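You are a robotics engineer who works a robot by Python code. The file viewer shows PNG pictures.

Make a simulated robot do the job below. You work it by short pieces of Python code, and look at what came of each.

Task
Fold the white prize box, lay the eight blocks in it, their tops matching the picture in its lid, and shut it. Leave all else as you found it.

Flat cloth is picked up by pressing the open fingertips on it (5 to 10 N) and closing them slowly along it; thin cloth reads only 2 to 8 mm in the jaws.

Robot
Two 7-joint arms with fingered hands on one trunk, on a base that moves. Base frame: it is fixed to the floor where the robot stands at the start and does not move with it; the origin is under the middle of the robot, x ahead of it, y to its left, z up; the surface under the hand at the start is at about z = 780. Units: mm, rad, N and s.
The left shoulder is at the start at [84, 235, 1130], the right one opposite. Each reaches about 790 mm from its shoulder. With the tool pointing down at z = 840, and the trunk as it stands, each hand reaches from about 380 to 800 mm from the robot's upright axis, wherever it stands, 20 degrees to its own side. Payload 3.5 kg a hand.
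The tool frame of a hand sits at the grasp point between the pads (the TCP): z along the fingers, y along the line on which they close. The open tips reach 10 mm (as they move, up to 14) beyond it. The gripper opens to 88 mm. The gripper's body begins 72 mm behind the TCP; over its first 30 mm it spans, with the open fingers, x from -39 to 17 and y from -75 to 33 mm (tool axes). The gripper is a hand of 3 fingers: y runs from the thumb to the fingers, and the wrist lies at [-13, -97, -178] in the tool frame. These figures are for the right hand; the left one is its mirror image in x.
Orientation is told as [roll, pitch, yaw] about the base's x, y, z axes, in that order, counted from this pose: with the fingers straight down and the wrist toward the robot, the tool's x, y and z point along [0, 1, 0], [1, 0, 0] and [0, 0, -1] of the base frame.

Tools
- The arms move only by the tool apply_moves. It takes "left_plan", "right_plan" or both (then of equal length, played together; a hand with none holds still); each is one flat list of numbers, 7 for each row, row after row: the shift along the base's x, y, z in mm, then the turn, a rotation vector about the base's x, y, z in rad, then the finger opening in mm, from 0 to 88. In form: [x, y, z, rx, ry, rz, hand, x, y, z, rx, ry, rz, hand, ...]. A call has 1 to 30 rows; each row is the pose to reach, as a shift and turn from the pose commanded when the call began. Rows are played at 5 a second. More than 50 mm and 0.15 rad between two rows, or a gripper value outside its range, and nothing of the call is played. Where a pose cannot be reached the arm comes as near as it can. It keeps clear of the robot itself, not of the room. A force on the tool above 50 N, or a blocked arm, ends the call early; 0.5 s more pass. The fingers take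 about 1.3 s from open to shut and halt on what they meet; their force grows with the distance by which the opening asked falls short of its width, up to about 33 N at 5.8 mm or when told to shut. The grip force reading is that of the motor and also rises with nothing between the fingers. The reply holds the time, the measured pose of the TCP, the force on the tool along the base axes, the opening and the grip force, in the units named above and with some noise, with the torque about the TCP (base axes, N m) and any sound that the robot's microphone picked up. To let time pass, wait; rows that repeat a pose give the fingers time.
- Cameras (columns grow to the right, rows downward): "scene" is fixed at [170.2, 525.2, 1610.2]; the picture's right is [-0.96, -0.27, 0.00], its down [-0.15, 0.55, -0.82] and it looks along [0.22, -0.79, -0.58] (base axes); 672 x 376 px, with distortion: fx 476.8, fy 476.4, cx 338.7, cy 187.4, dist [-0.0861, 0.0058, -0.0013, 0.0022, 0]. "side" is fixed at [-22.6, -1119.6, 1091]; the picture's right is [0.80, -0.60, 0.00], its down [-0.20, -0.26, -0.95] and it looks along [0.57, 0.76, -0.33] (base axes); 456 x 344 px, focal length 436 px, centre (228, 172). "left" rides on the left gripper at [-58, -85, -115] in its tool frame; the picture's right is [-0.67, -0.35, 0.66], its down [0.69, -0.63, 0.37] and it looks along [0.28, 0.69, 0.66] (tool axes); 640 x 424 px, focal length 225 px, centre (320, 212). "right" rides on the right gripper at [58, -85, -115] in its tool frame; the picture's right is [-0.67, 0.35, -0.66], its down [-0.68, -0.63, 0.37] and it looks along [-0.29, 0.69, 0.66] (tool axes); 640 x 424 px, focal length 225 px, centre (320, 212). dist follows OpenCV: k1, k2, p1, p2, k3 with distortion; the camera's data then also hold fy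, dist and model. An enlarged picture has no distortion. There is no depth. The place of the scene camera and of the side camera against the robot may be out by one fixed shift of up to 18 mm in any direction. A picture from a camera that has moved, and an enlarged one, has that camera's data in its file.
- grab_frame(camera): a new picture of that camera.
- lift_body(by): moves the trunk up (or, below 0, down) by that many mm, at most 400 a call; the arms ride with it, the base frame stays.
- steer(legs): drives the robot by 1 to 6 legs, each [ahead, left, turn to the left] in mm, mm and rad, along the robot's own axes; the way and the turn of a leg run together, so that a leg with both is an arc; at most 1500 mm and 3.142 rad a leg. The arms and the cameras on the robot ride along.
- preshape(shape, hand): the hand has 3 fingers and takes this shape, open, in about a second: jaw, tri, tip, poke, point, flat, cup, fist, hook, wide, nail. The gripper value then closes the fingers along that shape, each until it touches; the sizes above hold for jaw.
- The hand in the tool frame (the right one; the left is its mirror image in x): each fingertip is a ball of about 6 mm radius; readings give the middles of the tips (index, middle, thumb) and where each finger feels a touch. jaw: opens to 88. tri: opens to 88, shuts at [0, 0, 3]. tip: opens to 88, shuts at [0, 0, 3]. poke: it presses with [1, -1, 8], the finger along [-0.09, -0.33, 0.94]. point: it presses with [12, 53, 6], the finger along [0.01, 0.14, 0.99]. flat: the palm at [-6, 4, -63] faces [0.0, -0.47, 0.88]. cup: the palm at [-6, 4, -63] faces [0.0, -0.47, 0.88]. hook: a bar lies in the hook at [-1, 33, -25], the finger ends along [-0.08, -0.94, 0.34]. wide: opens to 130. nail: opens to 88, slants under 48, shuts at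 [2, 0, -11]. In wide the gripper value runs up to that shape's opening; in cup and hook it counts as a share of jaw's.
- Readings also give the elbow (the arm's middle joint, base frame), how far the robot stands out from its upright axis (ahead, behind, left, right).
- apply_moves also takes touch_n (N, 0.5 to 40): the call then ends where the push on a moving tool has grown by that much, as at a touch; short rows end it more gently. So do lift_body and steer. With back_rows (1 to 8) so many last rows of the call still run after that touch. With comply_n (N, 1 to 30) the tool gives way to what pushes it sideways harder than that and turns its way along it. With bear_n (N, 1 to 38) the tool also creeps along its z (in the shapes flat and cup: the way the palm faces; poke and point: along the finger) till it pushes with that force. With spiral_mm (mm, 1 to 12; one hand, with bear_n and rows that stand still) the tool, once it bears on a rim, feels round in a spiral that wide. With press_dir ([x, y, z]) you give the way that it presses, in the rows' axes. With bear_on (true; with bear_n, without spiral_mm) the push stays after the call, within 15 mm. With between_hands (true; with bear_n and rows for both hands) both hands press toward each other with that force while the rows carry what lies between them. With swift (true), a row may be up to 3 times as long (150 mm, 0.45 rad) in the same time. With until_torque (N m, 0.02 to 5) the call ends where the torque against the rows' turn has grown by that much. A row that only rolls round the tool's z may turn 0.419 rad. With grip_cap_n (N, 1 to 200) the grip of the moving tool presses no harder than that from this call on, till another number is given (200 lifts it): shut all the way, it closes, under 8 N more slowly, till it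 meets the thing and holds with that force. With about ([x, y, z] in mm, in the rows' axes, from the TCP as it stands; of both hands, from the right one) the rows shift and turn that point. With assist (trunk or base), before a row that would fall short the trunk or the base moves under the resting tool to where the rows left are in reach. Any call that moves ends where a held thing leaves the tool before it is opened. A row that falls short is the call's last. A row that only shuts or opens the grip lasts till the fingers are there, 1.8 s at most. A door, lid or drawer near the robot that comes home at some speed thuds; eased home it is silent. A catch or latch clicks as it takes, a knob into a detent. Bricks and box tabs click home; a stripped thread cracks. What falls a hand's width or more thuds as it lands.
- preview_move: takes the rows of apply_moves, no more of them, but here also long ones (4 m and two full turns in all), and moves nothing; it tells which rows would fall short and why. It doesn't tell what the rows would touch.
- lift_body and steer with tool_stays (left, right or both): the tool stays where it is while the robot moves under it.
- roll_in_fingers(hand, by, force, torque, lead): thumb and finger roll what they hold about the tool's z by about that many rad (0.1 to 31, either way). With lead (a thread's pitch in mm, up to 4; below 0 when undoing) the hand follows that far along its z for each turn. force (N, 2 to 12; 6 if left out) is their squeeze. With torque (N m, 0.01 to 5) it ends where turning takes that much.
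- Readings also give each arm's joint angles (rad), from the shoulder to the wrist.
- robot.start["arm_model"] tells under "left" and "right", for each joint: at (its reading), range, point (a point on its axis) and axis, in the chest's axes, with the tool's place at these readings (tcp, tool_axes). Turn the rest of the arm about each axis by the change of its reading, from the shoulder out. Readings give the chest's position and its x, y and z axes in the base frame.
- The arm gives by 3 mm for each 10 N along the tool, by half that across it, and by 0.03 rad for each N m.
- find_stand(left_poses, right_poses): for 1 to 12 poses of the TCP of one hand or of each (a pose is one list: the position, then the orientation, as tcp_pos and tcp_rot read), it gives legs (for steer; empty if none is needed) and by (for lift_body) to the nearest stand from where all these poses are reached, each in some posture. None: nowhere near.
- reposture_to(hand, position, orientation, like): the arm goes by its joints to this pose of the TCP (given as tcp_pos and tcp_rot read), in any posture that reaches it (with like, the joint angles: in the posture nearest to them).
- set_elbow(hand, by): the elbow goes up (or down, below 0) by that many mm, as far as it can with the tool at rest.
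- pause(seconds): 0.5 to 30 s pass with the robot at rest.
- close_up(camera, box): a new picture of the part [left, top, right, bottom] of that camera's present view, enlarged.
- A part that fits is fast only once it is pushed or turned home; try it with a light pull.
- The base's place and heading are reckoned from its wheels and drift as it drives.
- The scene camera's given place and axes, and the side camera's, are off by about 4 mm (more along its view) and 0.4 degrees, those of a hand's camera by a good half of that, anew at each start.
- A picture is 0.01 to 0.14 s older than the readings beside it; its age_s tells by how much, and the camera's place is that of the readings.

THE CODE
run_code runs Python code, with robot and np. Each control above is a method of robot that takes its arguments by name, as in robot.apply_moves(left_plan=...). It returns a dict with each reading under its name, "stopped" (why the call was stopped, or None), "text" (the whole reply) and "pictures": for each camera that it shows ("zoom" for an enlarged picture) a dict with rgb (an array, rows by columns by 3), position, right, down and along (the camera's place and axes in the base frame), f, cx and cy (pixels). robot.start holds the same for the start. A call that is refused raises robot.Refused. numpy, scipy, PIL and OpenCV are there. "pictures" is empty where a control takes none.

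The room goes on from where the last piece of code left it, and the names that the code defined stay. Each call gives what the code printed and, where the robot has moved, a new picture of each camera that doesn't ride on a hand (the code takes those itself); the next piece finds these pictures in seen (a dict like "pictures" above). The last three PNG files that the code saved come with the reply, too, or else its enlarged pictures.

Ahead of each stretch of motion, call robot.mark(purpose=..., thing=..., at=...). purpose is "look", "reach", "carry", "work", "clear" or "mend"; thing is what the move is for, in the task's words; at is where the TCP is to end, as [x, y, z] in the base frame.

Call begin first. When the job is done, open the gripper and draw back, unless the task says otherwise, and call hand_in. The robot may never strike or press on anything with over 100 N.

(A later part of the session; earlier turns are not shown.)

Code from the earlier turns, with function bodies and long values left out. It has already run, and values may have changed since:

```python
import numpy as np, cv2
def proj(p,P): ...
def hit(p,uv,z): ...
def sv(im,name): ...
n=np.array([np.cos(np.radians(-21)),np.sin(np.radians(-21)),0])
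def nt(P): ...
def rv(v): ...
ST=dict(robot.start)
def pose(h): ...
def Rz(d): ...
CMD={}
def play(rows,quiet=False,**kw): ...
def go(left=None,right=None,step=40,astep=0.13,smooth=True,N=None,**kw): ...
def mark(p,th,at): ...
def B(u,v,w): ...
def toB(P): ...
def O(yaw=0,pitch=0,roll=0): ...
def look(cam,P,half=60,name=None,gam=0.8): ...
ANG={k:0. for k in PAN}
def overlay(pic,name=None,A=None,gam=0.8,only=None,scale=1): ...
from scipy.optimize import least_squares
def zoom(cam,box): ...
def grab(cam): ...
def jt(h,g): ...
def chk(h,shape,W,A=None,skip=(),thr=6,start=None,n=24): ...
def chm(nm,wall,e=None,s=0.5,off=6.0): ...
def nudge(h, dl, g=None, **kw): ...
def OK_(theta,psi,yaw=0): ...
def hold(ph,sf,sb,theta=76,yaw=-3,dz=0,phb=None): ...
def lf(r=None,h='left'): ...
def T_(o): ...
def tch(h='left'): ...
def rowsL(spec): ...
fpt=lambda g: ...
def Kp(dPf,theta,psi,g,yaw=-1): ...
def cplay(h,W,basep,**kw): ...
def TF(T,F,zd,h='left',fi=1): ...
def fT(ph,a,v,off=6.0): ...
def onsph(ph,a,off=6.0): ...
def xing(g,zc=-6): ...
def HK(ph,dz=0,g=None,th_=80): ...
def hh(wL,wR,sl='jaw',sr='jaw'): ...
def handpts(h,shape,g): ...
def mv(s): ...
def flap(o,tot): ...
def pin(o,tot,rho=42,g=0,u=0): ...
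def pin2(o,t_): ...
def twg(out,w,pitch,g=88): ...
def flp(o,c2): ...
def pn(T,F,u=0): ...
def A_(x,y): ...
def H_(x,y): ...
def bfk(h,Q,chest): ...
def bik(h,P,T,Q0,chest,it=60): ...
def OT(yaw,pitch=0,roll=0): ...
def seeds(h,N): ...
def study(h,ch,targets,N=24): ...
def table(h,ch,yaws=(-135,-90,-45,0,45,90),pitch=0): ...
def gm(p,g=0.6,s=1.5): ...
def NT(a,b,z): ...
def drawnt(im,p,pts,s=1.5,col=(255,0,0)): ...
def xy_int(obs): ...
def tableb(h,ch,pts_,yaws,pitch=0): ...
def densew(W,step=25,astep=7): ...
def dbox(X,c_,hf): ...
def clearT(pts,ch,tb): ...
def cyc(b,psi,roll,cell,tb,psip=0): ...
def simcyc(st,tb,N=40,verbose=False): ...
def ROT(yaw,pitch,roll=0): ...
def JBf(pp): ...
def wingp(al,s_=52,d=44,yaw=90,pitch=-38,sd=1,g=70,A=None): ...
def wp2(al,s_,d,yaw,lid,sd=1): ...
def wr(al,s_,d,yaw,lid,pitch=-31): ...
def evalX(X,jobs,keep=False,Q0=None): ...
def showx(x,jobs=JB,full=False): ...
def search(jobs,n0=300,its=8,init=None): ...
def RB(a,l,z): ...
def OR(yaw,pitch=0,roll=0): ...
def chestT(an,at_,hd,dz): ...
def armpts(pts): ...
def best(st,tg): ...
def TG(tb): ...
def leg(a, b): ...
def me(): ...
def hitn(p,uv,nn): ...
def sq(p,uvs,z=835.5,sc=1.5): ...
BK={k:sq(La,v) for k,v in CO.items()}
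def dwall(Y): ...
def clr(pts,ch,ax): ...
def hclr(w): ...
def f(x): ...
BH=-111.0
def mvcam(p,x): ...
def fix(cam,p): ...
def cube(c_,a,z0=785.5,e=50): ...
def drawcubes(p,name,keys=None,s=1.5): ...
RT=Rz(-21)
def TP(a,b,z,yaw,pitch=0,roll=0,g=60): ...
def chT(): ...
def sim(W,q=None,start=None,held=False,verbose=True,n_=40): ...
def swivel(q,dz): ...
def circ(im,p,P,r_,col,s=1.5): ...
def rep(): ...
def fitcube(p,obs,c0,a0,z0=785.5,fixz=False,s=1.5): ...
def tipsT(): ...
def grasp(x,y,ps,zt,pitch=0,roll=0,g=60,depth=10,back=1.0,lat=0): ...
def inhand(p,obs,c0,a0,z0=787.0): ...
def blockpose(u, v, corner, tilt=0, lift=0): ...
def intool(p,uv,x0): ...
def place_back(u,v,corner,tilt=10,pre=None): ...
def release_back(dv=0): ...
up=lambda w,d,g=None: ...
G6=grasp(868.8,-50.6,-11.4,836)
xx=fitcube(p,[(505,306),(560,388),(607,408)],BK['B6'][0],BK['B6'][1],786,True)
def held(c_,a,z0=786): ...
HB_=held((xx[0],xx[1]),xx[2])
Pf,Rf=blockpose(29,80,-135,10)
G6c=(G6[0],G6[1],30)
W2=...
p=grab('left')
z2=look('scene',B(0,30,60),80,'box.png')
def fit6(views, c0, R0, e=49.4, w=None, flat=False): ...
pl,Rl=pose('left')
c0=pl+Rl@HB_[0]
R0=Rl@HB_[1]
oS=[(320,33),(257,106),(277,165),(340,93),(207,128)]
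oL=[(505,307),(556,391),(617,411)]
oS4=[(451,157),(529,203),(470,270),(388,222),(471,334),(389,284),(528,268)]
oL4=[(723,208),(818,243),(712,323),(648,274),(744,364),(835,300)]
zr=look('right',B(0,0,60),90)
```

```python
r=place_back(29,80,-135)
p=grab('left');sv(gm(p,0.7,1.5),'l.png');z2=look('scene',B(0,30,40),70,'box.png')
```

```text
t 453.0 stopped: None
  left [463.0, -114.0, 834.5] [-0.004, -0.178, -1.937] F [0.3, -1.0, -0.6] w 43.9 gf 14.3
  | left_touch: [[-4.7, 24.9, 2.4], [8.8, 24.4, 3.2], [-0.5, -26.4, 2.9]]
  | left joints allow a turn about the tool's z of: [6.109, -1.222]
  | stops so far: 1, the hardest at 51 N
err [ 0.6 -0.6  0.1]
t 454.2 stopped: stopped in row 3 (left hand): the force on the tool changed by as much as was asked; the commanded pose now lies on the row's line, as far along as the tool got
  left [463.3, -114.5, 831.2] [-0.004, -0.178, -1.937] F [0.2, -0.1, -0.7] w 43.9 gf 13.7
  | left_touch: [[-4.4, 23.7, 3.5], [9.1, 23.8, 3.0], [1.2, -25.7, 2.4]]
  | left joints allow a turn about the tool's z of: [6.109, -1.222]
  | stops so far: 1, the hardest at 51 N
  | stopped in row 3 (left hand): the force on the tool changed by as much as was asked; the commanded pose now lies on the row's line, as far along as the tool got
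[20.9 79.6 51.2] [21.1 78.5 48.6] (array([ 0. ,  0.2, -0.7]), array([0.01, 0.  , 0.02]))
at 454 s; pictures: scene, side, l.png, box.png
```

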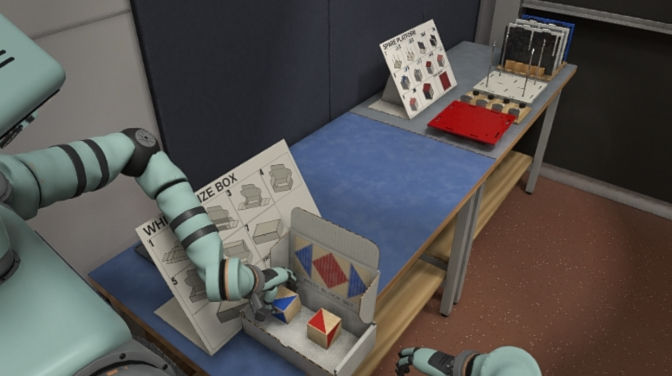

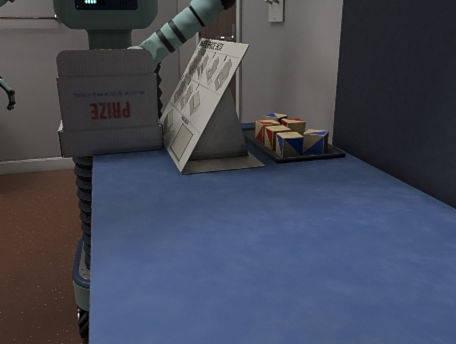

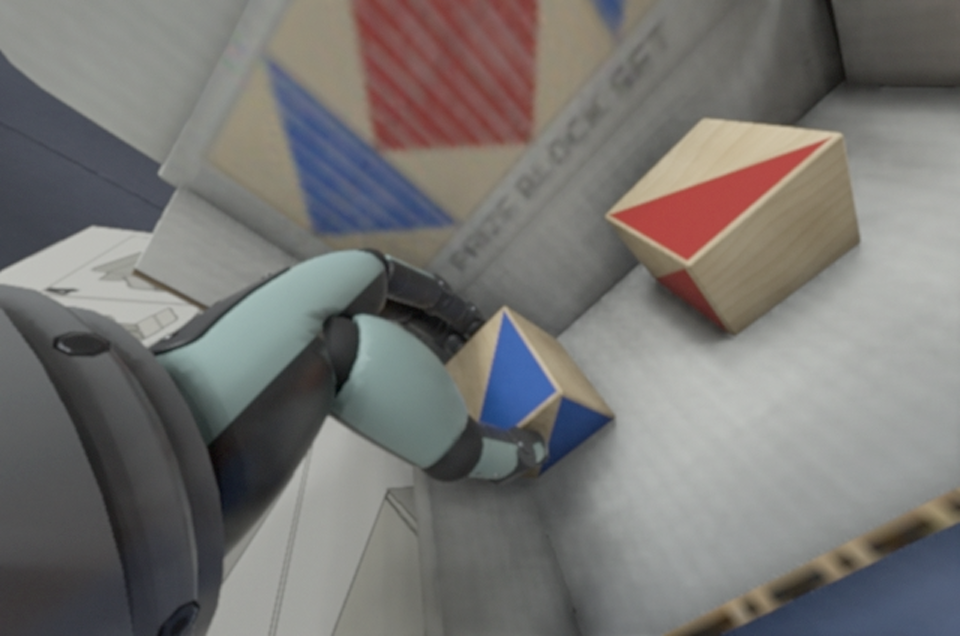

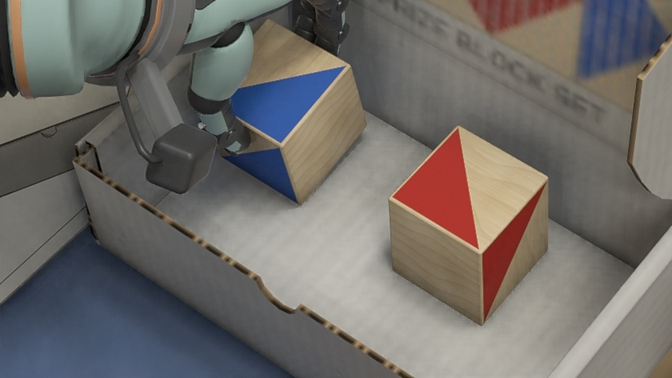

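```python
BK['R2']=(np.array([795.8,-60.8]),-135.2,50);BK['B1']=(np.array([794.2,-133.2]),-139.3,50);BK['B5']=(np.array([866.7,-129.3]),-85.6,50)
pl,Rl=pose('left');U=Rz(BH)@np.array([1.,0,0])
OUT=[(pl+[0,0,25]-1*U,Rl,56),(pl+[0,0,70]-12*U,Rl,58),(B(-16,70,250),O(0,-8),60)]
def G2f(ro): return grasp(795.8,-60.8,-90.2,836,0,ro,60,11.5,1.0,12)
for ro in(-28,-22):
    G2=G2f(ro);ax=G2[1][:,2]
    W=OUT+[TP(520,55,1095,-84,-5),TP(660,0,1100,-85),TP(780,-50,1075,-88),TP(812,-60,960,-90,0,ro*0.4),(G2[0]+[0,0,50]+8*n,RT@OT(-90,0,ro*0.85),60),G2]
    for k in range(4,len(W)+1): q2=sim(W[:k])[0]
    print()
```

```text
arm sign/wall/own, hand sign/wall [ 23. 133.  85.  54. 405.] [  0 599  15   0 599] err 0.000 mg 0.25 [ 1.83  1.03 -1.61  2.2   1.52 -1.66  2.34] elbow [ 794.  204. 1346.] max n 794.0
arm sign/wall/own, hand sign/wall [ 23.  42.  85.  43. 263.] [  0 599  15 599 599] err 0.000 mg 0.25 [ 1.67  1.4  -1.55  2.03  1.53 -1.32  1.66] elbow [ 885.  275. 1328.] max n 885.0
arm sign/wall/own, hand sign/wall [ 23.  17.  85.  42. 137.] [  0 599  15 491 599] err 0.000 mg 0.25 [ 1.51  1.5  -1.54  1.71  1.59 -0.99  1.05] elbow [ 910.  302. 1308.] max n 910.0
arm sign/wall/own, hand sign/wall [23. 13. 85. 42. 63.] [  0 552   0 399 599] err 0.000 mg 0.25 [ 1.21  1.41 -1.53  1.45  1.77 -0.53  0.58] elbow [ 912.  292. 1252.] max n 914.0
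arm sign/wall/own, hand sign/wall [23. 13. 85. 43. 27.] [  0 491   0 353 599] err 0.000 mg 0.25 [ 0.84  1.22 -1.2   1.14  2.33 -0.51 -0.07] elbow [ 903.  292. 1167.] max n 914.0
arm sign/wall/own, hand sign/wall [23. 13. 85. 42. 23.] [  0 460   0 337 599] err 0.000 mg 0.25 [ 0.73  1.05 -1.04  0.92  2.46 -0.6  -0.28] elbow [ 880.  288. 1117.] max n 914.0

arm sign/wall/own, hand sign/wall [ 23. 133.  85.  54. 405.] [  0 599  15   0 599] err 0.000 mg 0.25 [ 1.83  1.03 -1.61  2.2   1.52 -1.66  2.34] elbow [ 794.  204. 1346.] max n 794.0
arm sign/wall/own, hand sign/wall [ 23.  42.  85.  43. 263.] [  0 599  15 599 599] err 0.000 mg 0.25 [ 1.67  1.4  -1.55  2.03  1.53 -1.32  1.66] elbow [ 885.  275. 1328.] max n 885.0
arm sign/wall/own, hand sign/wall [ 23.  17.  85.  42. 137.] [  0 599  15 491 599] err 0.000 mg 0.25 [ 1.51  1.5  -1.54  1.71  1.59 -0.99  1.05] elbow [ 910.  302. 1308.] max n 910.0
arm sign/wall/own, hand sign/wall [23. 13. 85. 42. 69.] [  0 552   0 399 599] err 0.000 mg 0.25 [ 1.23  1.41 -1.55  1.47  1.68 -0.54  0.67] elbow [ 911.  291. 1255.] max n 914.0
arm sign/wall/own, hand sign/wall [23. 14. 85. 43. 41.] [  0 491   0 353 599] err 0.000 mg 0.25 [ 0.92  1.25 -1.32  1.21  2.13 -0.44  0.1 ] elbow [ 903.  287. 1182.] max n 913.0
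arm sign/wall/own, hand sign/wall [23. 14. 85. 42. 39.] [  0 460   0 337 583] err 0.000 mg 0.25 [ 0.78  1.1  -1.16  1.03  2.27 -0.47 -0.14] elbow [ 885.  285. 1133.] max n 913.0
at 454 s; pictures: none, as the robot has not moved
```

```python
G2=G2f(-26)
end=[(G2[0]+[0,0,50]+8*n,RT@OT(-90,0,-22),60),G2]
V={'a':[TP(520,55,1095,-76,-5),TP(660,0,1100,-55),TP(800,-50,1075,-50),TP(825,-60,960,-75,0,-8)],
   'b':[TP(520,40,1095,-76,-5),TP(660,-50,1100,-60),TP(800,-90,1075,-65),TP(820,-75,960,-85,0,-8)],
   'c':[TP(520,55,1095,-84,-5,10),TP(660,0,1100,-85,0,20),TP(790,-50,1085,-88,0,15),TP(815,-60,960,-90,0,0)],
   'd':[TP(520,55,1095,-84,5),TP(660,0,1100,-85,15),TP(790,-50,1085,-88,15),TP(815,-60,960,-90,5,-8)],
   'e':[TP(520,55,1095,-84,-15),TP(660,0,1100,-85,-20),TP(790,-50,1085,-88,-20),TP(815,-60,960,-90,-10,-8)]}
for k,v in V.items(): print(k,end=' ');sim(OUT+v+end)
q0=np.array(ST['left_joint angles'])
qa=sim(OUT,verbose=False)[0]
for dz in(10,20,30):
    qs,el,mx=swivel(qa,dz);print(dz,el,qs.round(2));sim(V['a']+end,qs,OUT[-1])
```

```text
a arm sign/wall/own, hand sign/wall [23. 18. 85. 43. 29.] [  0 506   0 337 599] err 0.000 mg 0.26 [ 0.75  1.07 -1.09  0.96  2.42 -0.55 -0.25] elbow [ 882.  287. 1123.] max n 909.0
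b arm sign/wall/own, hand sign/wall [23. 20. 85. 43. 29.] [  0 537   0 322 599] err 0.000 mg 0.26 [ 0.73  1.06 -1.05  0.96  2.37 -0.57 -0.22] elbow [ 882.  289. 1119.] max n 907.0
c arm sign/wall/own, hand sign/wall [23. 20. 85. 42. 29.] [  0 476   0 322 599] err 0.000 mg 0.26 [ 0.75  1.07 -1.09  0.96  2.42 -0.55 -0.25] elbow [ 882.  287. 1123.] max n 907.0
d arm sign/wall/own, hand sign/wall [23. 18. 85. 34. 29.] [  0 522   0 322 599] err 0.000 mg 0.26 [ 0.72  1.05 -1.01  0.96  2.33 -0.58 -0.2 ] elbow [ 882.  290. 1116.] max n 909.0
e arm sign/wall/own, hand sign/wall [23.  1. 85. 33. 29.] [  0 414   0 322 599] err 0.023 mg 0.06 [ 1.33  0.97 -2.45  0.95  0.89  0.61  1.51] elbow [ 834.  214. 1199.] max n 926.0
10 [ 730.  171. 1320.] [ 1.79  0.78 -1.75  2.26  1.33 -1.73  2.62]
arm sign/wall/own, hand sign/wall [126.  20. 156.  42.  29.] [476 476   0 261 599] err 0.000 mg 0.26 [ 0.76  1.07 -1.11  0.96  2.44 -0.55 -0.26] elbow [ 882.  286. 1124.] max n 907.0
20 [ 725.  172. 1330.] [ 1.83  0.77 -1.79  2.26  1.32 -1.69  2.64]
arm sign/wall/own, hand sign/wall [126.  22. 152.  42.  29.] [476 537   0 261 599] err 0.000 mg 0.26 [ 0.76  1.08 -1.12  0.96  2.46 -0.54 -0.27] elbow [ 882.  285. 1125.] max n 905.0
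30 [ 720.  174. 1340.] [ 1.88  0.76 -1.83  2.26  1.31 -1.65  2.65]
arm sign/wall/own, hand sign/wall [126.  22. 149.  42.  29.] [476 537   0 261 599] err 0.000 mg 0.26 [ 0.77  1.08 -1.14  0.96  2.47 -0.54 -0.28] elbow [ 882.  285. 1127.] max n 905.0
at 454 s; pictures: none, as the robot has not moved
```

```python
IN=[TP(520,45,1095,-76,-5),TP(660,-30,1100,-60),TP(800,-75,1075,-62,0,4),TP(822,-68,960,-83,0,-5)]
q2=sim(OUT+IN+end)[0]
def pinchpose(x,y,z,ps,roll,g):
    R=RT@OT(ps,0,roll);return (NT(x,y,z)-R@np.array([1.0,0,3.3]),R,g)
TIP=[pinchpose(809,-60,838,-90,-22,30),pinchpose(820,-59,846,-90,-5,30),pinchpose(836,-57,848,-90,20,30),pinchpose(847,-56,842,-90,38,30)]
q3=sim(TIP,q2,G2)[0]
RG=[grasp(841,-55,-90,836,0,0)]
q4=sim(RG,q3,TIP[-1])[0]
W2=[up(RG[0],70,30),TP(825,-62,1000,-78,g=30),TP(800,-60,1085,-66,g=30),TP(745,-45,1120,-62,g=30),TP(640,-20,1125,-62,g=30),TP(490,50,1115,-80,-6,g=30),(B(-16,30,250),O(0,-8),30),(B(-4,27,150),O(0,-10),30),(B(2,27,115),O(0,-10),30),(B(21,27,50),O(0,-10),30)]
for k in range(3,len(W2)+1):sim(W2[:k],q4,RG[0],True)
print(chk('left','jaw',OUT))
```

```text
arm sign/wall/own, hand sign/wall [23. 20. 85. 43. 29.] [  0 537   0 322 599] err 0.000 mg 0.26 [ 0.74  1.07 -1.07  0.96  2.39 -0.56 -0.24] elbow [ 882.  288. 1121.] max n 907.0
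arm sign/wall/own, hand sign/wall [ 27.  25. 200.  14.  29.] [599   0 599 599   0] err 0.000 mg 0.47 [ 1.16  1.04 -1.75  1.37  0.75 -1.15  1.48] elbow [ 850.  229. 1181.] max n 893.0
arm sign/wall/own, hand sign/wall [ 27.  47. 200.  14.  74.] [  0 522   0   0 599] err 0.000 mg 0.72 [ 1.17  1.18 -1.84  1.23  1.15 -0.25  1.02] elbow [ 878.  252. 1202.] max n 880.0
arm sign/wall/own, hand sign/wall [120.  29. 207.  66.  74.] [ 92 307 599 291   0] err 0.000 mg 0.67 [ 1.77  1.43 -1.85  1.66  1.56 -1.13  1.55] elbow [ 889.  285. 1339.] max n 898.0
arm sign/wall/own, hand sign/wall [120.  29. 199.  43.  74.] [ 76 245 599 599   0] err 0.000 mg 0.67 [ 1.9   1.38 -1.85  1.77  1.64 -1.35  1.81] elbow [ 872.  276. 1360.] max n 898.0
arm sign/wall/own, hand sign/wall [120.  29. 177.  31.  74.] [ 46 184 599 506   0] err 0.000 mg 0.63 [ 2.    1.18 -1.86  1.89  1.73 -1.51  2.15] elbow [ 823.  242. 1382.] max n 898.0
arm sign/wall/own, hand sign/wall [120.  29. 143.  31.  74.] [ 46 138 599 368   0] err 0.000 mg 0.40 [ 2.08  0.89 -1.81  2.11  1.62 -1.56  2.44] elbow [ 740.  207. 1401.] max n 898.0
arm sign/wall/own, hand sign/wall [120.  29. 128.  31.  74.] [ 30 107 599 307   0] err 0.000 mg 0.31 [ 1.96  0.61 -1.86  2.15  1.38 -1.6   2.69] elbow [ 670.  172. 1355.] max n 898.0
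arm sign/wall/own, hand sign/wall [120.  29.  91.  32.  74.] [ 30  92 599 261   0] err 0.000 mg 0.20 [ 1.75  0.45 -1.99  1.99  1.12 -1.61  2.8 ] elbow [ 645.  154. 1275.] max n 898.0
arm sign/wall/own, hand sign/wall [120.  29.  76.  32.  74.] [ 30  92 599 261   0] err 0.000 mg 0.20 [ 1.67  0.41 -2.02  1.91  1.04 -1.58  2.8 ] elbow [ 641.  153. 1246.] max n 898.0
arm sign/wall/own, hand sign/wall [86. 29. 72. 32. 74.] [599  92 568 230   0] err 0.000 mg 0.20 [ 1.53  0.33 -2.08  1.69  0.89 -1.45  2.75] elbow [ 632.  158. 1195.] max n 898.0
{}
at 454 s; pictures: none, as the robot has not moved
```

```python
mark('clear','blue block',OUT[1][0])
release_back()
r=go(left=OUT[:2],step=25,quiet=True)
z2=look('scene',B(0,30,40),70,'box.png')
mark('reach','red block',G2[0])
r=go(left=OUT[2:]+IN+end[:1],step=42)
print(nt(pose('left')[0]),np.round(ST['left_joint angles'],2),nt(np.array(ST['left_elbow'])))
p=grab('left');drawcubes(p,'l.png',[k for k in BK if k not in('R4','B6')]);z3=look('scene',B(0,30,40),70,'box.png')
```

```text
t 461.6 stopped: None
  left [740.7, -349.5, 879.0] [-0.382, -0.001, -1.938] F [-0.6, 0.1, -0.3] w 57.9 gf 0.1
  | left joints allow a turn about the tool's z of: [0.698, 0.0]
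  | stops so far: 1, the hardest at 51 N
[816.8 -60.8 879. ] [ 0.84  1.23 -1.19  1.17  2.21 -0.5   0.01] [ 902.5  294.  1174.9]
at 462 s; pictures: scene, side, l.png, box.png
```

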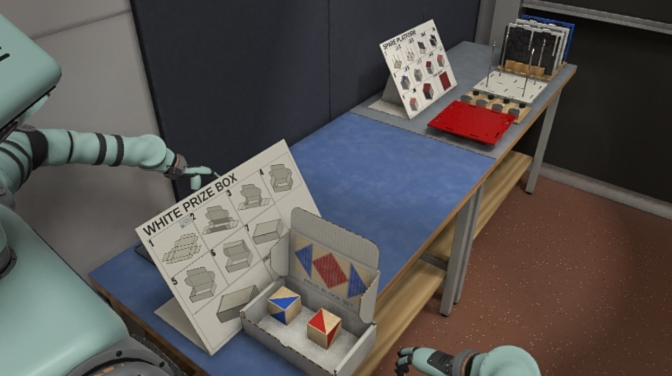

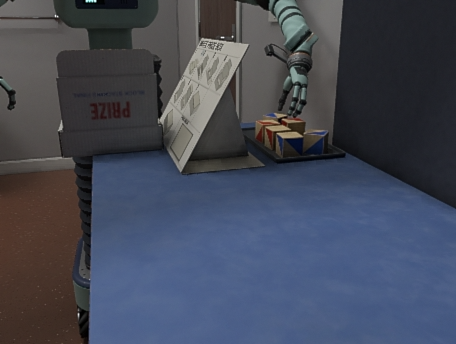

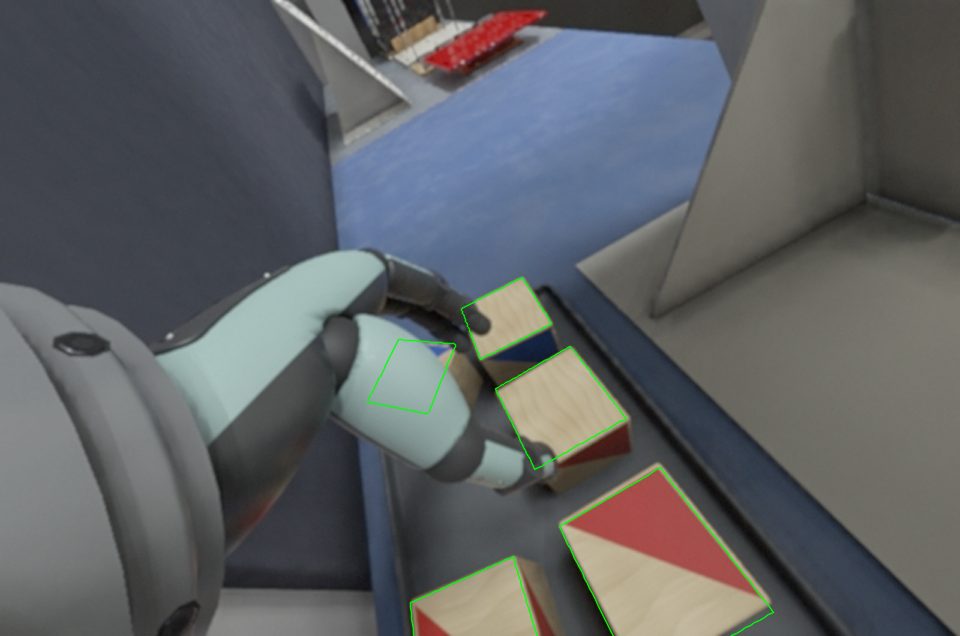

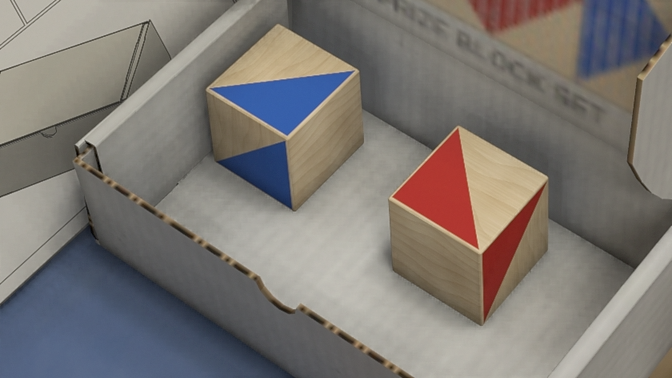

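```python
fit6([(z3,1,[(280,24),(359,70),(286,139),(206,88),(294,211),(216,162),(364,143)])],B(26,80,29),Rz(BH),flat=True)
fit6([(z3,1,[(459,125),(548,177),(481,252),(389,199),(483,325),(392,270),(547,251)])],B(26,-26,29),Rz(BH),flat=True)
x2=fitcube(p,[(571,347),(629,419),(496,390)],BK['R2'][0],BK['R2'][1],786.5,True)
G2=grasp(x2[0],x2[1],x2[2]+45,836.5,0,-26,60,11.5,1.0,12)
r=go(left=[G2],step=14,touch_n=4)
if not r['stopped']:
    r=play({'left':[(G2[0],G2[1],30)]})
print(nt(pose('left')[0]),nt(G2[0]),np.round(ST['left_joint angles'],2))
p=grab('left');drawcubes(p,'l.png',['R2'])
```

```text
centre [24.4 84.  29. ] rot(box) [-0.   0.  -0.7] res 1.3
centre [ 25.8 -24.7  29. ] rot(box) [0.  0.  0.3] res 1.6
cube [ 795.3  -59.6 -134.5  786.5] res 0.8
t 464.0 stopped: None
  left [732.0, -344.4, 828.5] [-0.447, -0.005, -1.926] F [-0.5, 0.3, -1.1] w 57.9 gf 0.0
  | left joints allow a turn about the tool's z of: [0.524, -0.175]
  | stops so far: 1, the hardest at 51 N
t 465.3 stopped: None
  left [732.3, -344.2, 828.9] [-0.45, -0.001, -1.928] F [0.2, 0.4, -0.1] w 44.8 gf 13.4
  | left_mean force: [-0.17, 0.25, 0.32]
  | left_touch: [[-4.8, 25.2, 2.7], [8.8, 26.5, 3.2], [-0.2, -25.4, 2.5]]
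  | right_mean force: [-0.13, -0.25, 0.12]
  | left joints allow a turn about the tool's z of: [0.524, -0.175]
  | stops so far: 1, the hardest at 51 N
[807.  -58.9 828.9] [807.8 -58.5 828.4] [ 0.72  1.07 -1.04  0.99  2.32 -0.54 -0.18]
at 465 s; pictures: scene, side, l.png
```

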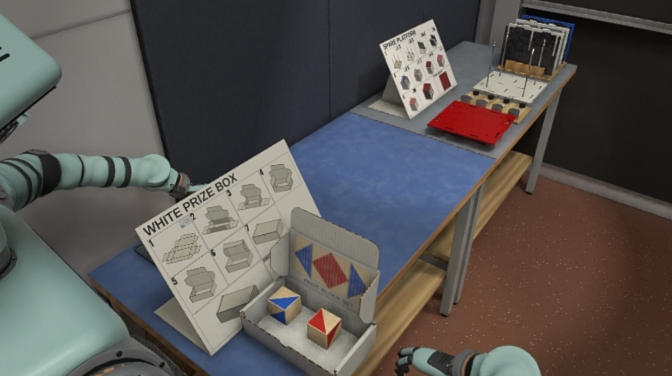

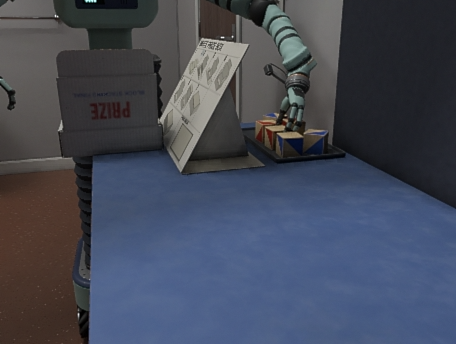

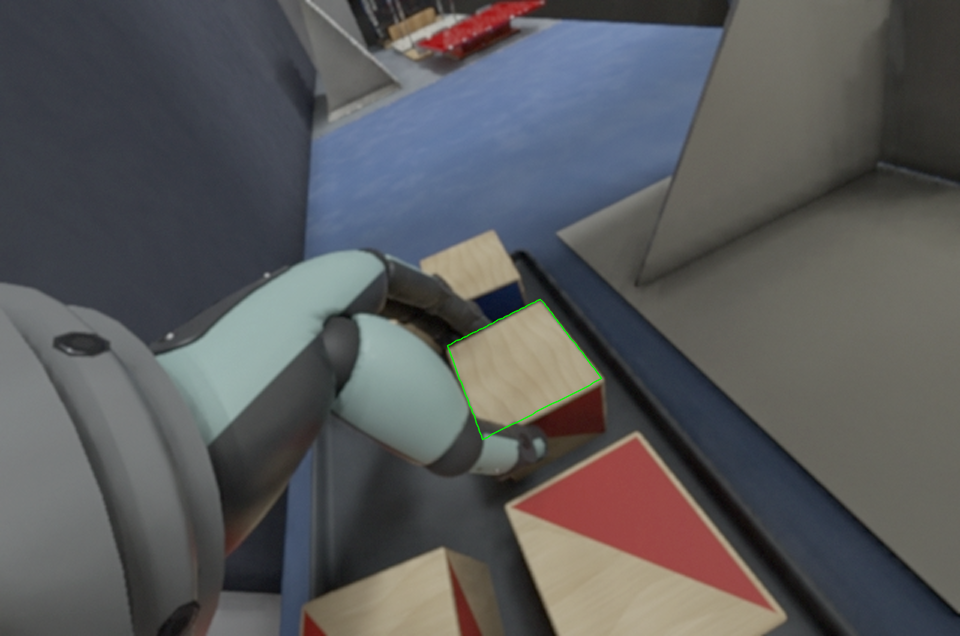

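```python
print('fin foot',nt(hit(p,np.array([638,284])/1.5,783)),nt(hit(p,np.array([880,163])/1.5,783)))
HB_=held(x2[:2],x2[2],786.5)
def low(w):
    V=np.array([[x,y,z] for x in(-25,25) for y in(-25,25) for z in(-25,25)]);Q=(V@HB_[1].T+HB_[0])@w[1].T+w[0];return nt(Q[Q[:,2].argmin()]),nt(w[0]+w[1]@HB_[0])
TIP=[pinchpose(809,-59,837,-90,-22,30),pinchpose(820,-58,845,-90,-4,30),pinchpose(835,-57,847,-90,22,30),pinchpose(846,-56,841,-90,44,30)]
for w in TIP: print(low(w))
sim(TIP)
Pf=TIP[-1][0]-[0,0,low(TIP[-1])[0][2]-786.5]
mark('work','red block',Pf)
r=go(left=TIP,step=20,astep=0.11)
r=play({'left':[(Pf+[0,0,d],TIP[-1][1],30) for d in(3,1.5,0,-1.5,-3,-4.5)]},touch_n=2.5)
print(nt(pose('left')[0]),nt(Pf),np.round(ST['left_joint angles'],2))
p=grab('left');sv(gm(p,0.7,1.5),'l.png');zs=look('side',NT(840,-56,830),45,'side.png')
```

```text
fin foot [ 699.3 -107.2  783. ] [ 521.3 -106.4  783. ]
(array([775.4, -84.5, 795.7]), array([798.8, -59.5, 822.3]))
(array([800.9, -83.5, 795.3]), array([814.8, -58.5, 827.9]))
(array([839.6, -82.5, 794. ]), array([837.8, -57.5, 829.3]))
(array([870.1, -81.5, 793.5]), array([855.3, -56.5, 825.7]))
arm sign/wall/own, hand sign/wall [ 11.  27. 196.   4.  30.] [599   0 599 599   0] err 0.000 mg 0.53 [ 1.09  0.98 -1.65  1.33  0.72 -1.28  1.45] elbow [ 843.  231. 1162.] max n 892.0
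t 468.8 stopped: None
  left [765.5, -354.3, 842.5] [0.772, 0.001, -1.939] F [0.1, 0.2, -0.5] w 44.1 gf 14.0
  | left_touch: [[-4.5, 25.8, 2.9], [8.4, 25.2, 3.4], [-1.4, -25.2, 2.8]]
  | left joints allow a turn about the tool's z of: [1.571, -1.396]
  | stops so far: 1, the hardest at 51 N
t 470.3 stopped: None
  left [766.2, -354.1, 832.8] [0.774, 0.001, -1.94] F [0.1, -0.7, 0.7] w 43.8 gf 14.5
  | left_touch: [[-5.4, 25.2, 2.5], [9.0, 24.8, 3.2], [-0.1, -25.2, 1.7]]
  | left joints allow a turn about the tool's z of: [1.571, -1.222]
  | stops so far: 1, the hardest at 51 N
[842.2 -56.  832.8] [843.  -56.  835.7] [ 1.13  0.97 -1.74  1.32  0.72 -1.26  1.5 ]
at 470 s; pictures: scene, side, l.png, side.png
```

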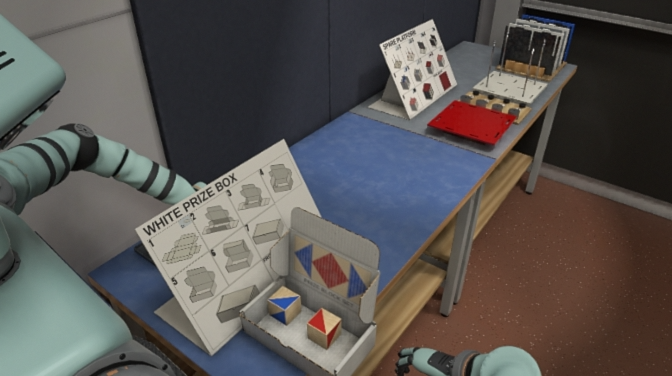

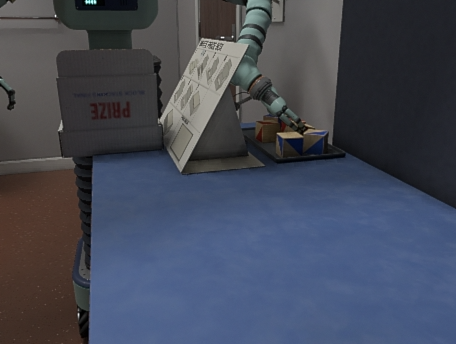

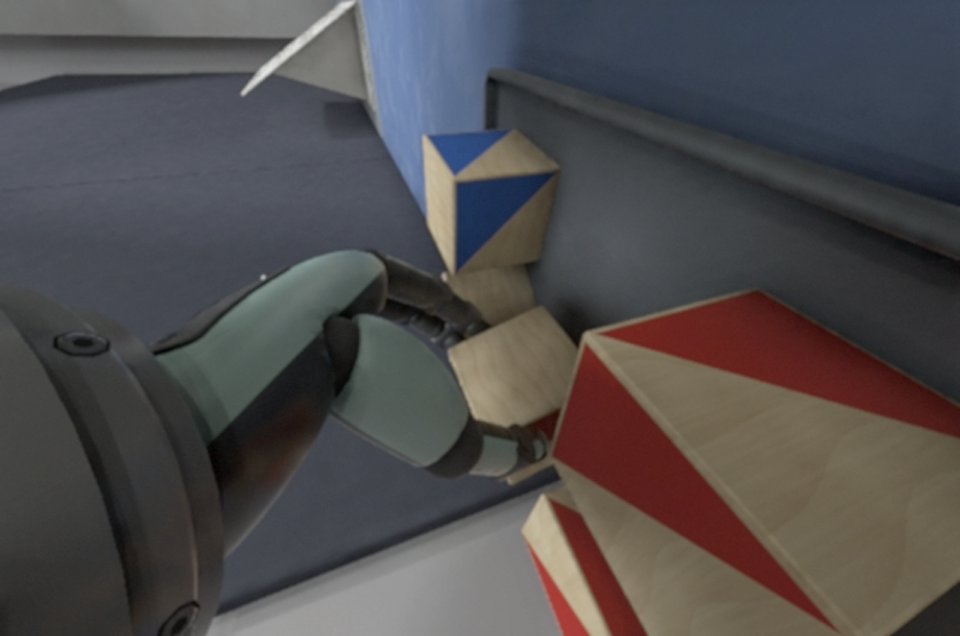

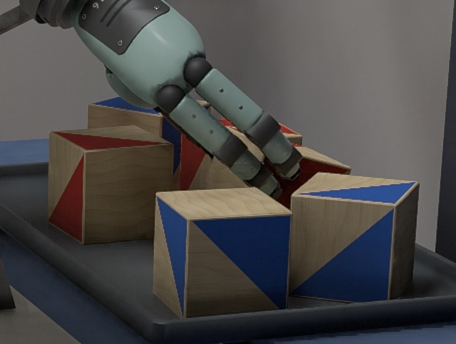

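```python
pl,Rl=pose('left');CMD.pop('left',None)
Gx=grasp(844,-56,-90,836.5,0,0,59,10)
mark('reach','red block',Gx[0])
r=play({'left':[(pl+[0,0,1],Rl,50),(pl+[0,0,2],Rl,57)]},quiet=True)
r=go(left=[pinchpose(845,-56,838,-90,25,59),up(Gx,8)],step=15,astep=0.13)
print(nt(pose('left')[0]),np.round(ST['left_joint angles'],2))
p=grab('left');BK['R2']=(np.array([845,-56.]),135,50);drawcubes(p,'l.png',['R2','R3','R7','B1','B5']);zs=look('side',NT(840,-56,830),45,'side.png')
```

```text
t 473.7 stopped: None
  left [766.9, -354.5, 837.6] [-0.003, -0.004, -1.94] F [-0.1, -0.1, -0.5] w 59.1 gf 0.1
  | left joints allow a turn about the tool's z of: [0.0, -1.92]
  | stops so far: 1, the hardest at 51 N
[843.  -56.1 837.6] [ 1.16  1.21 -1.79  1.26  1.2  -0.28  0.95]
at 474 s; pictures: scene, side, l.png, side.png
```

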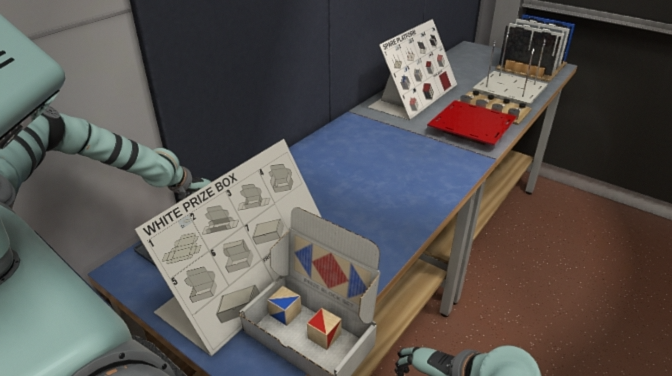

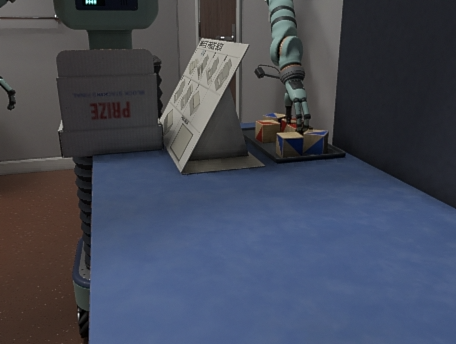

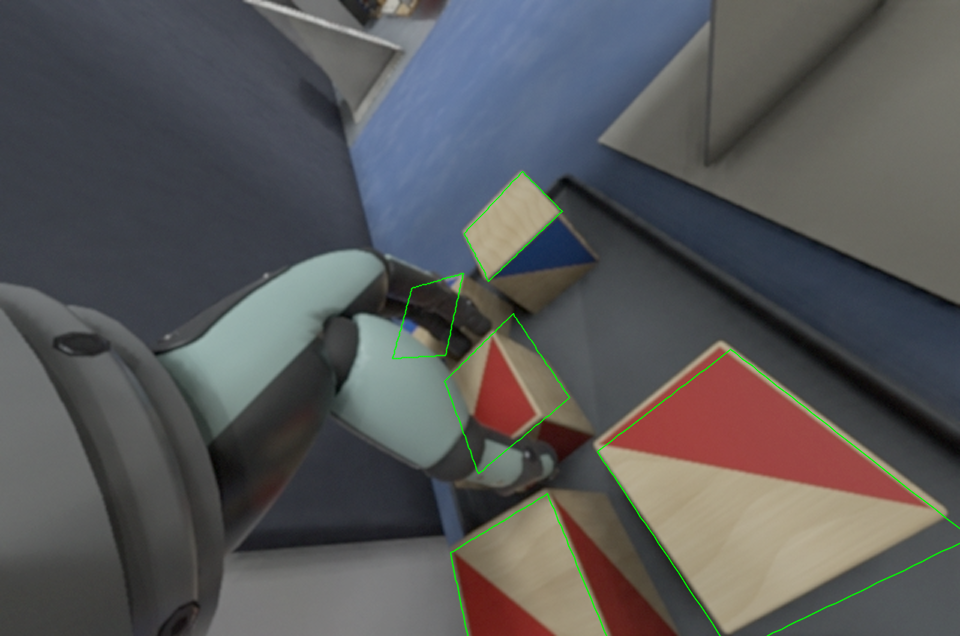

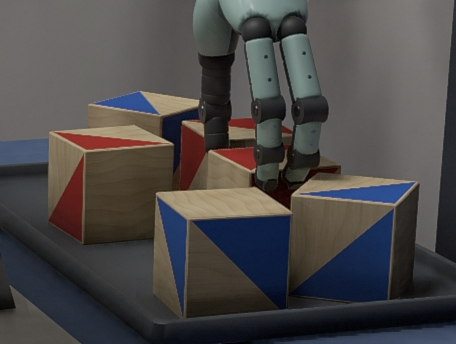

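```python
x2=fitcube(p,[(494,333),(542,416),(594,437)],(857,-56),135,786.5,True)
x3=fitcube(p,[(723,341),(947,512),(594,443),(724,634)],BK['R3'][0],BK['R3'][1],786.5,False)
x7=fitcube(p,[(549,490),(450,551)],BK['R7'][0],BK['R7'][1],786.5,True)
zz=zoom('left',[270,170,430,330]);
im=gm(zz,0.7,1.0)
for c_,a in((x2[:2],x2[2]),BK['B5'][:2]):
    T,Bo=cube(c_,a,786.5);drawnt(im,zz,list(T)+[T[0]],1,(0,255,0))
sv(im,'z.png')
T,Bo=cube(x2[:2],x2[2]);print(T.round(1),cube(*BK['B5'][:2])[0].round(1))
```

```text
cube [858.2 -57.1 134.6 786.5] res 1.6
cube [ 793.7   12.4 -134.9  793.6] res 13.6
cube [871.1  12.9  41.2 786.5] res 1.3
[[833.4 -31.9 835.5]
 [833.  -81.9 835.5]
 [883.  -82.3 835.5]
 [883.4 -32.3 835.5]] [[ 869.4 -164.6  835.5]
 [ 902.  -126.6  835.5]
 [ 864.   -94.   835.5]
 [ 831.4 -132.   835.5]]
at 474 s; pictures: z.png
```

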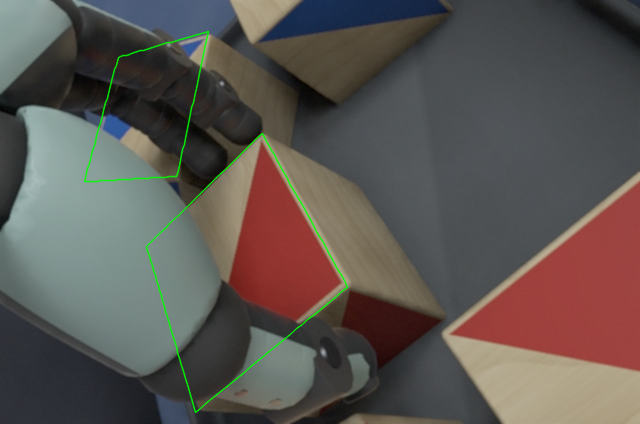

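```python
for z_ in(834,836.5,839):
    print(z_,[nt(hit(p,np.array(uv)/1.5,z_))[:2].tolist() for uv in[(723,341),(947,512),(724,634),(594,443)]])
print(nt(p['position']),p.get('age_s'))
p=grab('left');drawcubes(p,'l.png',['R3','R7','B1','B5'])
```

```text
834 [[771.7, -14.9], [770.7, 34.8], [821.3, 36.4], [822.2, -14.0]]
836.5 [[772.0, -14.1], [771.1, 34.6], [820.6, 36.2], [821.4, -13.1]]
839 [[772.3, -13.2], [771.4, 34.4], [819.8, 36.0], [820.6, -12.3]]
[787.1  25.5 949.3] 0.027
at 474 s; pictures: l.png
```

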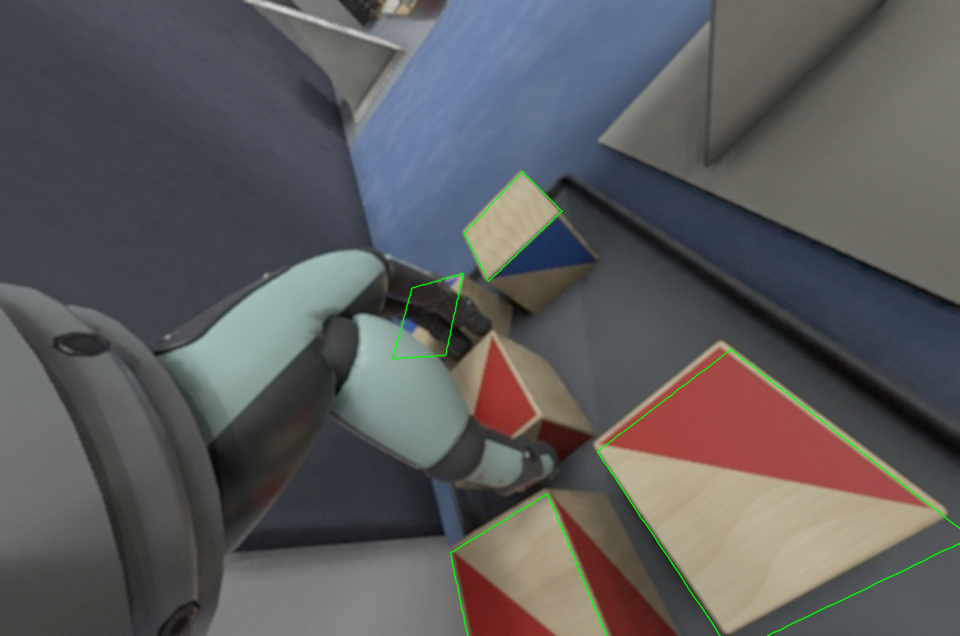

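```python
BK['R3']=(np.array([796.5,12.0]),-134,50);BK['R7']=(np.array([871.8,13.2]),41,50);BK['R2']=(x2[:2],x2[2],50)
G=grasp(x2[0],x2[1],x2[2]-225,836.5,0,0,55,10,1.0,-5.5)
r=go(left=[G],step=6,touch_n=4)
if not r['stopped']:
    r=play({'left':[(G[0],G[1],30)]})
print(nt(pose('left')[0]),nt(G[0]),np.round(ST['left_joint angles'],2))
p=grab('left');drawcubes(p,'l.png',['R2','B5'])
```

```text
t 474.8 stopped: None
  left [774.2, -359.0, 829.6] [-0.003, -0.004, -1.94] F [0.7, 0.2, 1.0] w 56.5 gf 0.0
  | left joints allow a turn about the tool's z of: [0.0, 0.0]
  | stops so far: 1, the hardest at 51 N
t 475.9 stopped: None
  left [775.2, -358.4, 828.3] [-0.003, -0.002, -1.94] F [0.1, 0.2, -0.4] w 44.9 gf 14.4
  | left_mean force: [-0.05, -0.19, 0.0]
  | left_touch: [[-4.7, 24.7, 2.7], [9.6, 23.7, 3.0], [-0.2, -27.2, 2.8]]
  | right_mean force: [0.14, -0.15, -0.22]
  | left joints allow a turn about the tool's z of: [0.0, 0.0]
  | stops so far: 1, the hardest at 51 N
[852.2 -56.8 828.3] [851.7 -56.  829.8] [ 1.18  1.17 -1.88  1.18  1.29 -0.2   0.87]
at 476 s; pictures: scene, side, l.png
```

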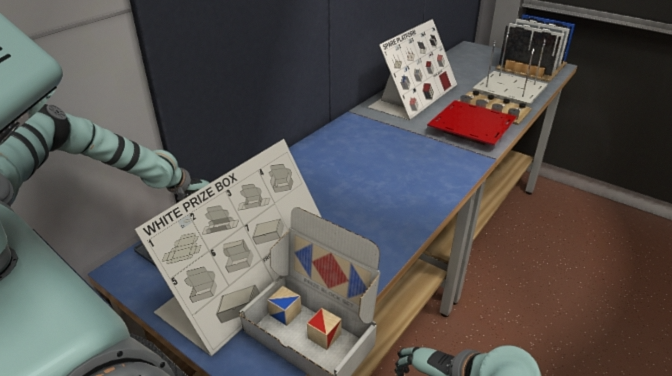

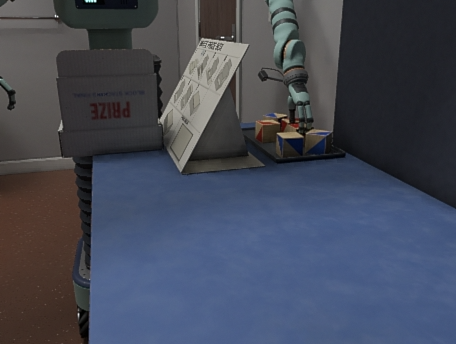

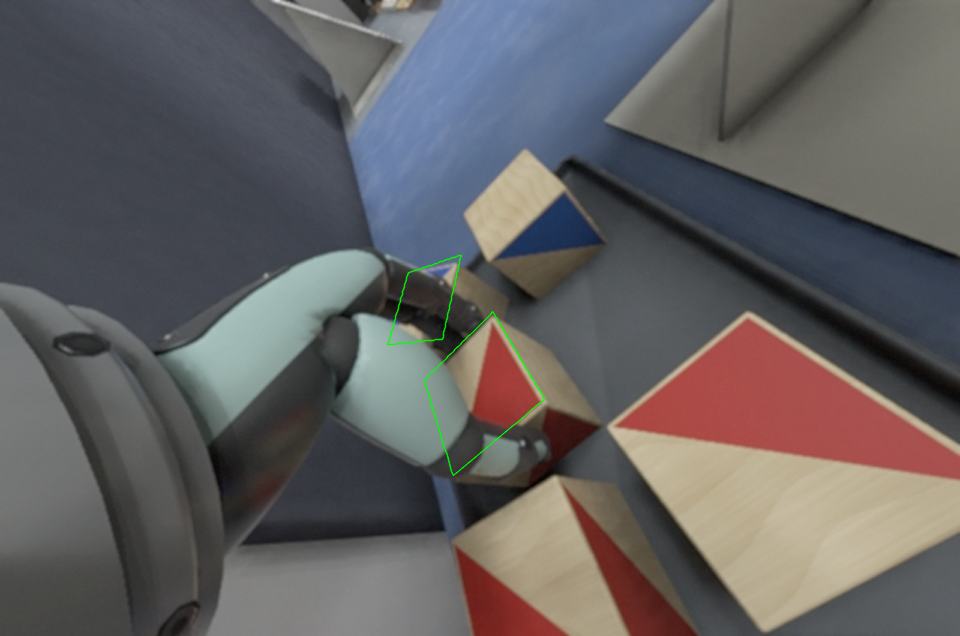

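```python
HB_=held((x2[0],x2[1]+1.2),x2[2],786.5);print(HB_[0].round(1))
Pf,Rf=blockpose(29,28,-135,10);print(toB(Pf))
Gc=(G[0],G[1],30)
W2=[up(Gc,70),TP(828,-60,1000,-76,g=30),TP(800,-58,1085,-64,g=30),TP(745,-45,1120,-62,g=30),TP(640,-20,1125,-62,g=30),TP(490,50,1115,-80,-6,g=30),(B(-16,26,250),O(0,-8),30),(B(-4,22,150),O(0,-10),30),(B(4,22,115),O(0,-10),30)]
sim(W2,held=True)
mark('carry','red block',Pf)
r=go(left=W2,step=38)
print(toB(pose('left')[0]),np.round(ST['left_joint angles'],2),nt(np.array(ST['left_elbow'])))
p=grab('left');sv(gm(p,0.7,1.5),'l.png');z2=look('scene',B(10,25,60),60,'box.png');zr=look('right',B(10,20,70),70,'r.png')
```

```text
[ 6.1 -1.  16.8]
[22.3 21.9 48.5]
arm sign/wall/own, hand sign/wall [124.  27.  76.  32.  51.] [599  92 599 261   0] err 0.000 mg 0.20 [ 1.66  0.39 -2.02  1.88  1.04 -1.57  2.79] elbow [ 636.  153. 1246.] max n 900.0
t 481.8 stopped: None
  left [415.9, -79.7, 895.4] [-0.004, -0.176, -1.937] F [0.4, 0.8, -0.1] w 44.0 gf 13.9
  | left_touch: [[-5.2, 24.0, 2.9], [9.1, 23.2, 3.6], [-0.6, -26.7, 2.4]]
  | left joints allow a turn about the tool's z of: [4.363, -0.349]
  | stops so far: 1, the hardest at 51 N
[  5.4  22.8 115.4] [ 1.62  0.42 -1.97  1.9   1.03 -1.6   2.76] [ 648.3  155.1 1239.2]
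at 482 s; pictures: scene, side, l.png, box.png, r.png
```

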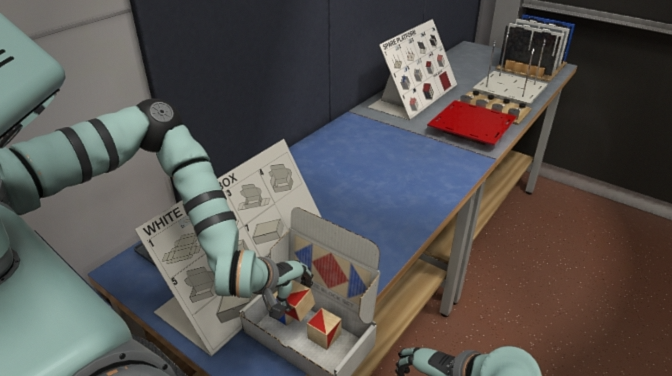

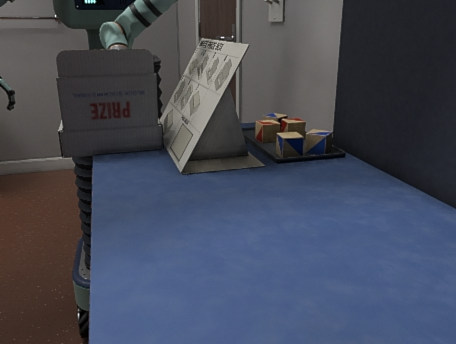

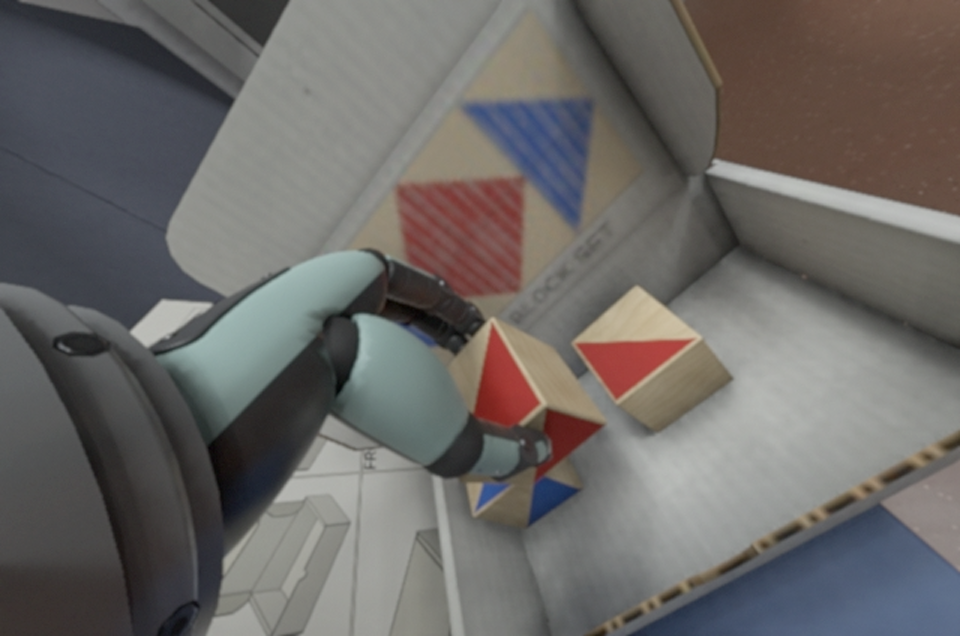

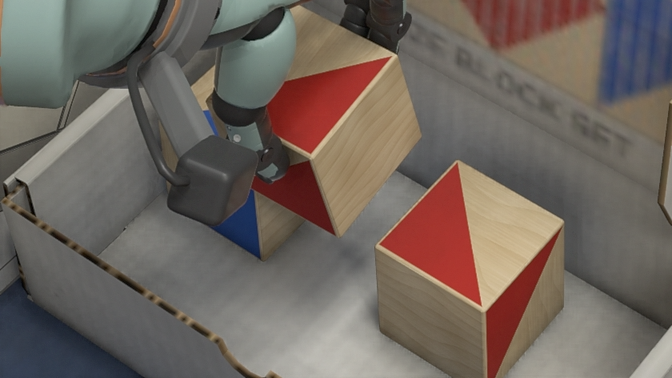

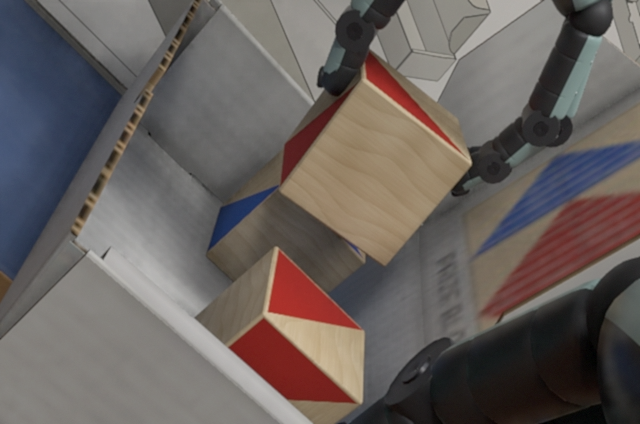

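```python
pl,Rl=pose('left');c0=pl+Rl@HB_[0];R0=Rl@HB_[1];print(toB(c0))
oS=[(397,54),(312,156),(339,237),(423,136),(296,5)];oL=[(493,318),(545,402),(605,422)];oR=[(363,77),(472,164),(384,266),(279,189)]
fit6([(z2,1,oS)],c0,R0);cR,RR=fit6([(z2,1,oS),(p,1.5,oL),(zr,1,oR)],c0,R0)
oS4=[(458,160),(565,222),(484,311),(375,247),(380,331),(564,307)];oL4=[(638,286),(702,337),(617,403),(572,343),(653,432),(733,377)];oR4=[(277,247),(364,329),(363,403),(266,316)]
fit6([(z2,1,oS4),(p,1.5,oL4),(zr,1,oR4)],B(26,-26,31),Rz(BH))
fit6([(z2,1,[(262,260)]),(p,1.5,[(473,516),(527,527),(583,488)]),(zr,1,[(221,207),(206,254),(280,186),(366,258)])],B(25,82,31),Rz(BH))
```

```text
[ 7.4 28.9 98.7]
centre [  4.2  28.4 102.3] rot(box) [-4.3  0.9 -0.2] res 0.6
centre [ 6.9 30.1 97.7] rot(box) [-3.   0.3  0.4] res 2.4
centre [ 24.6 -26.7  31.1] rot(box) [ 1.1 -0.2  0.4] res 2.1
centre [23.2 78.8 31.8] rot(box) [ 0.8 -1.2 -0.4] res 3.8
at 482 s; pictures: none, as the robot has not moved
```

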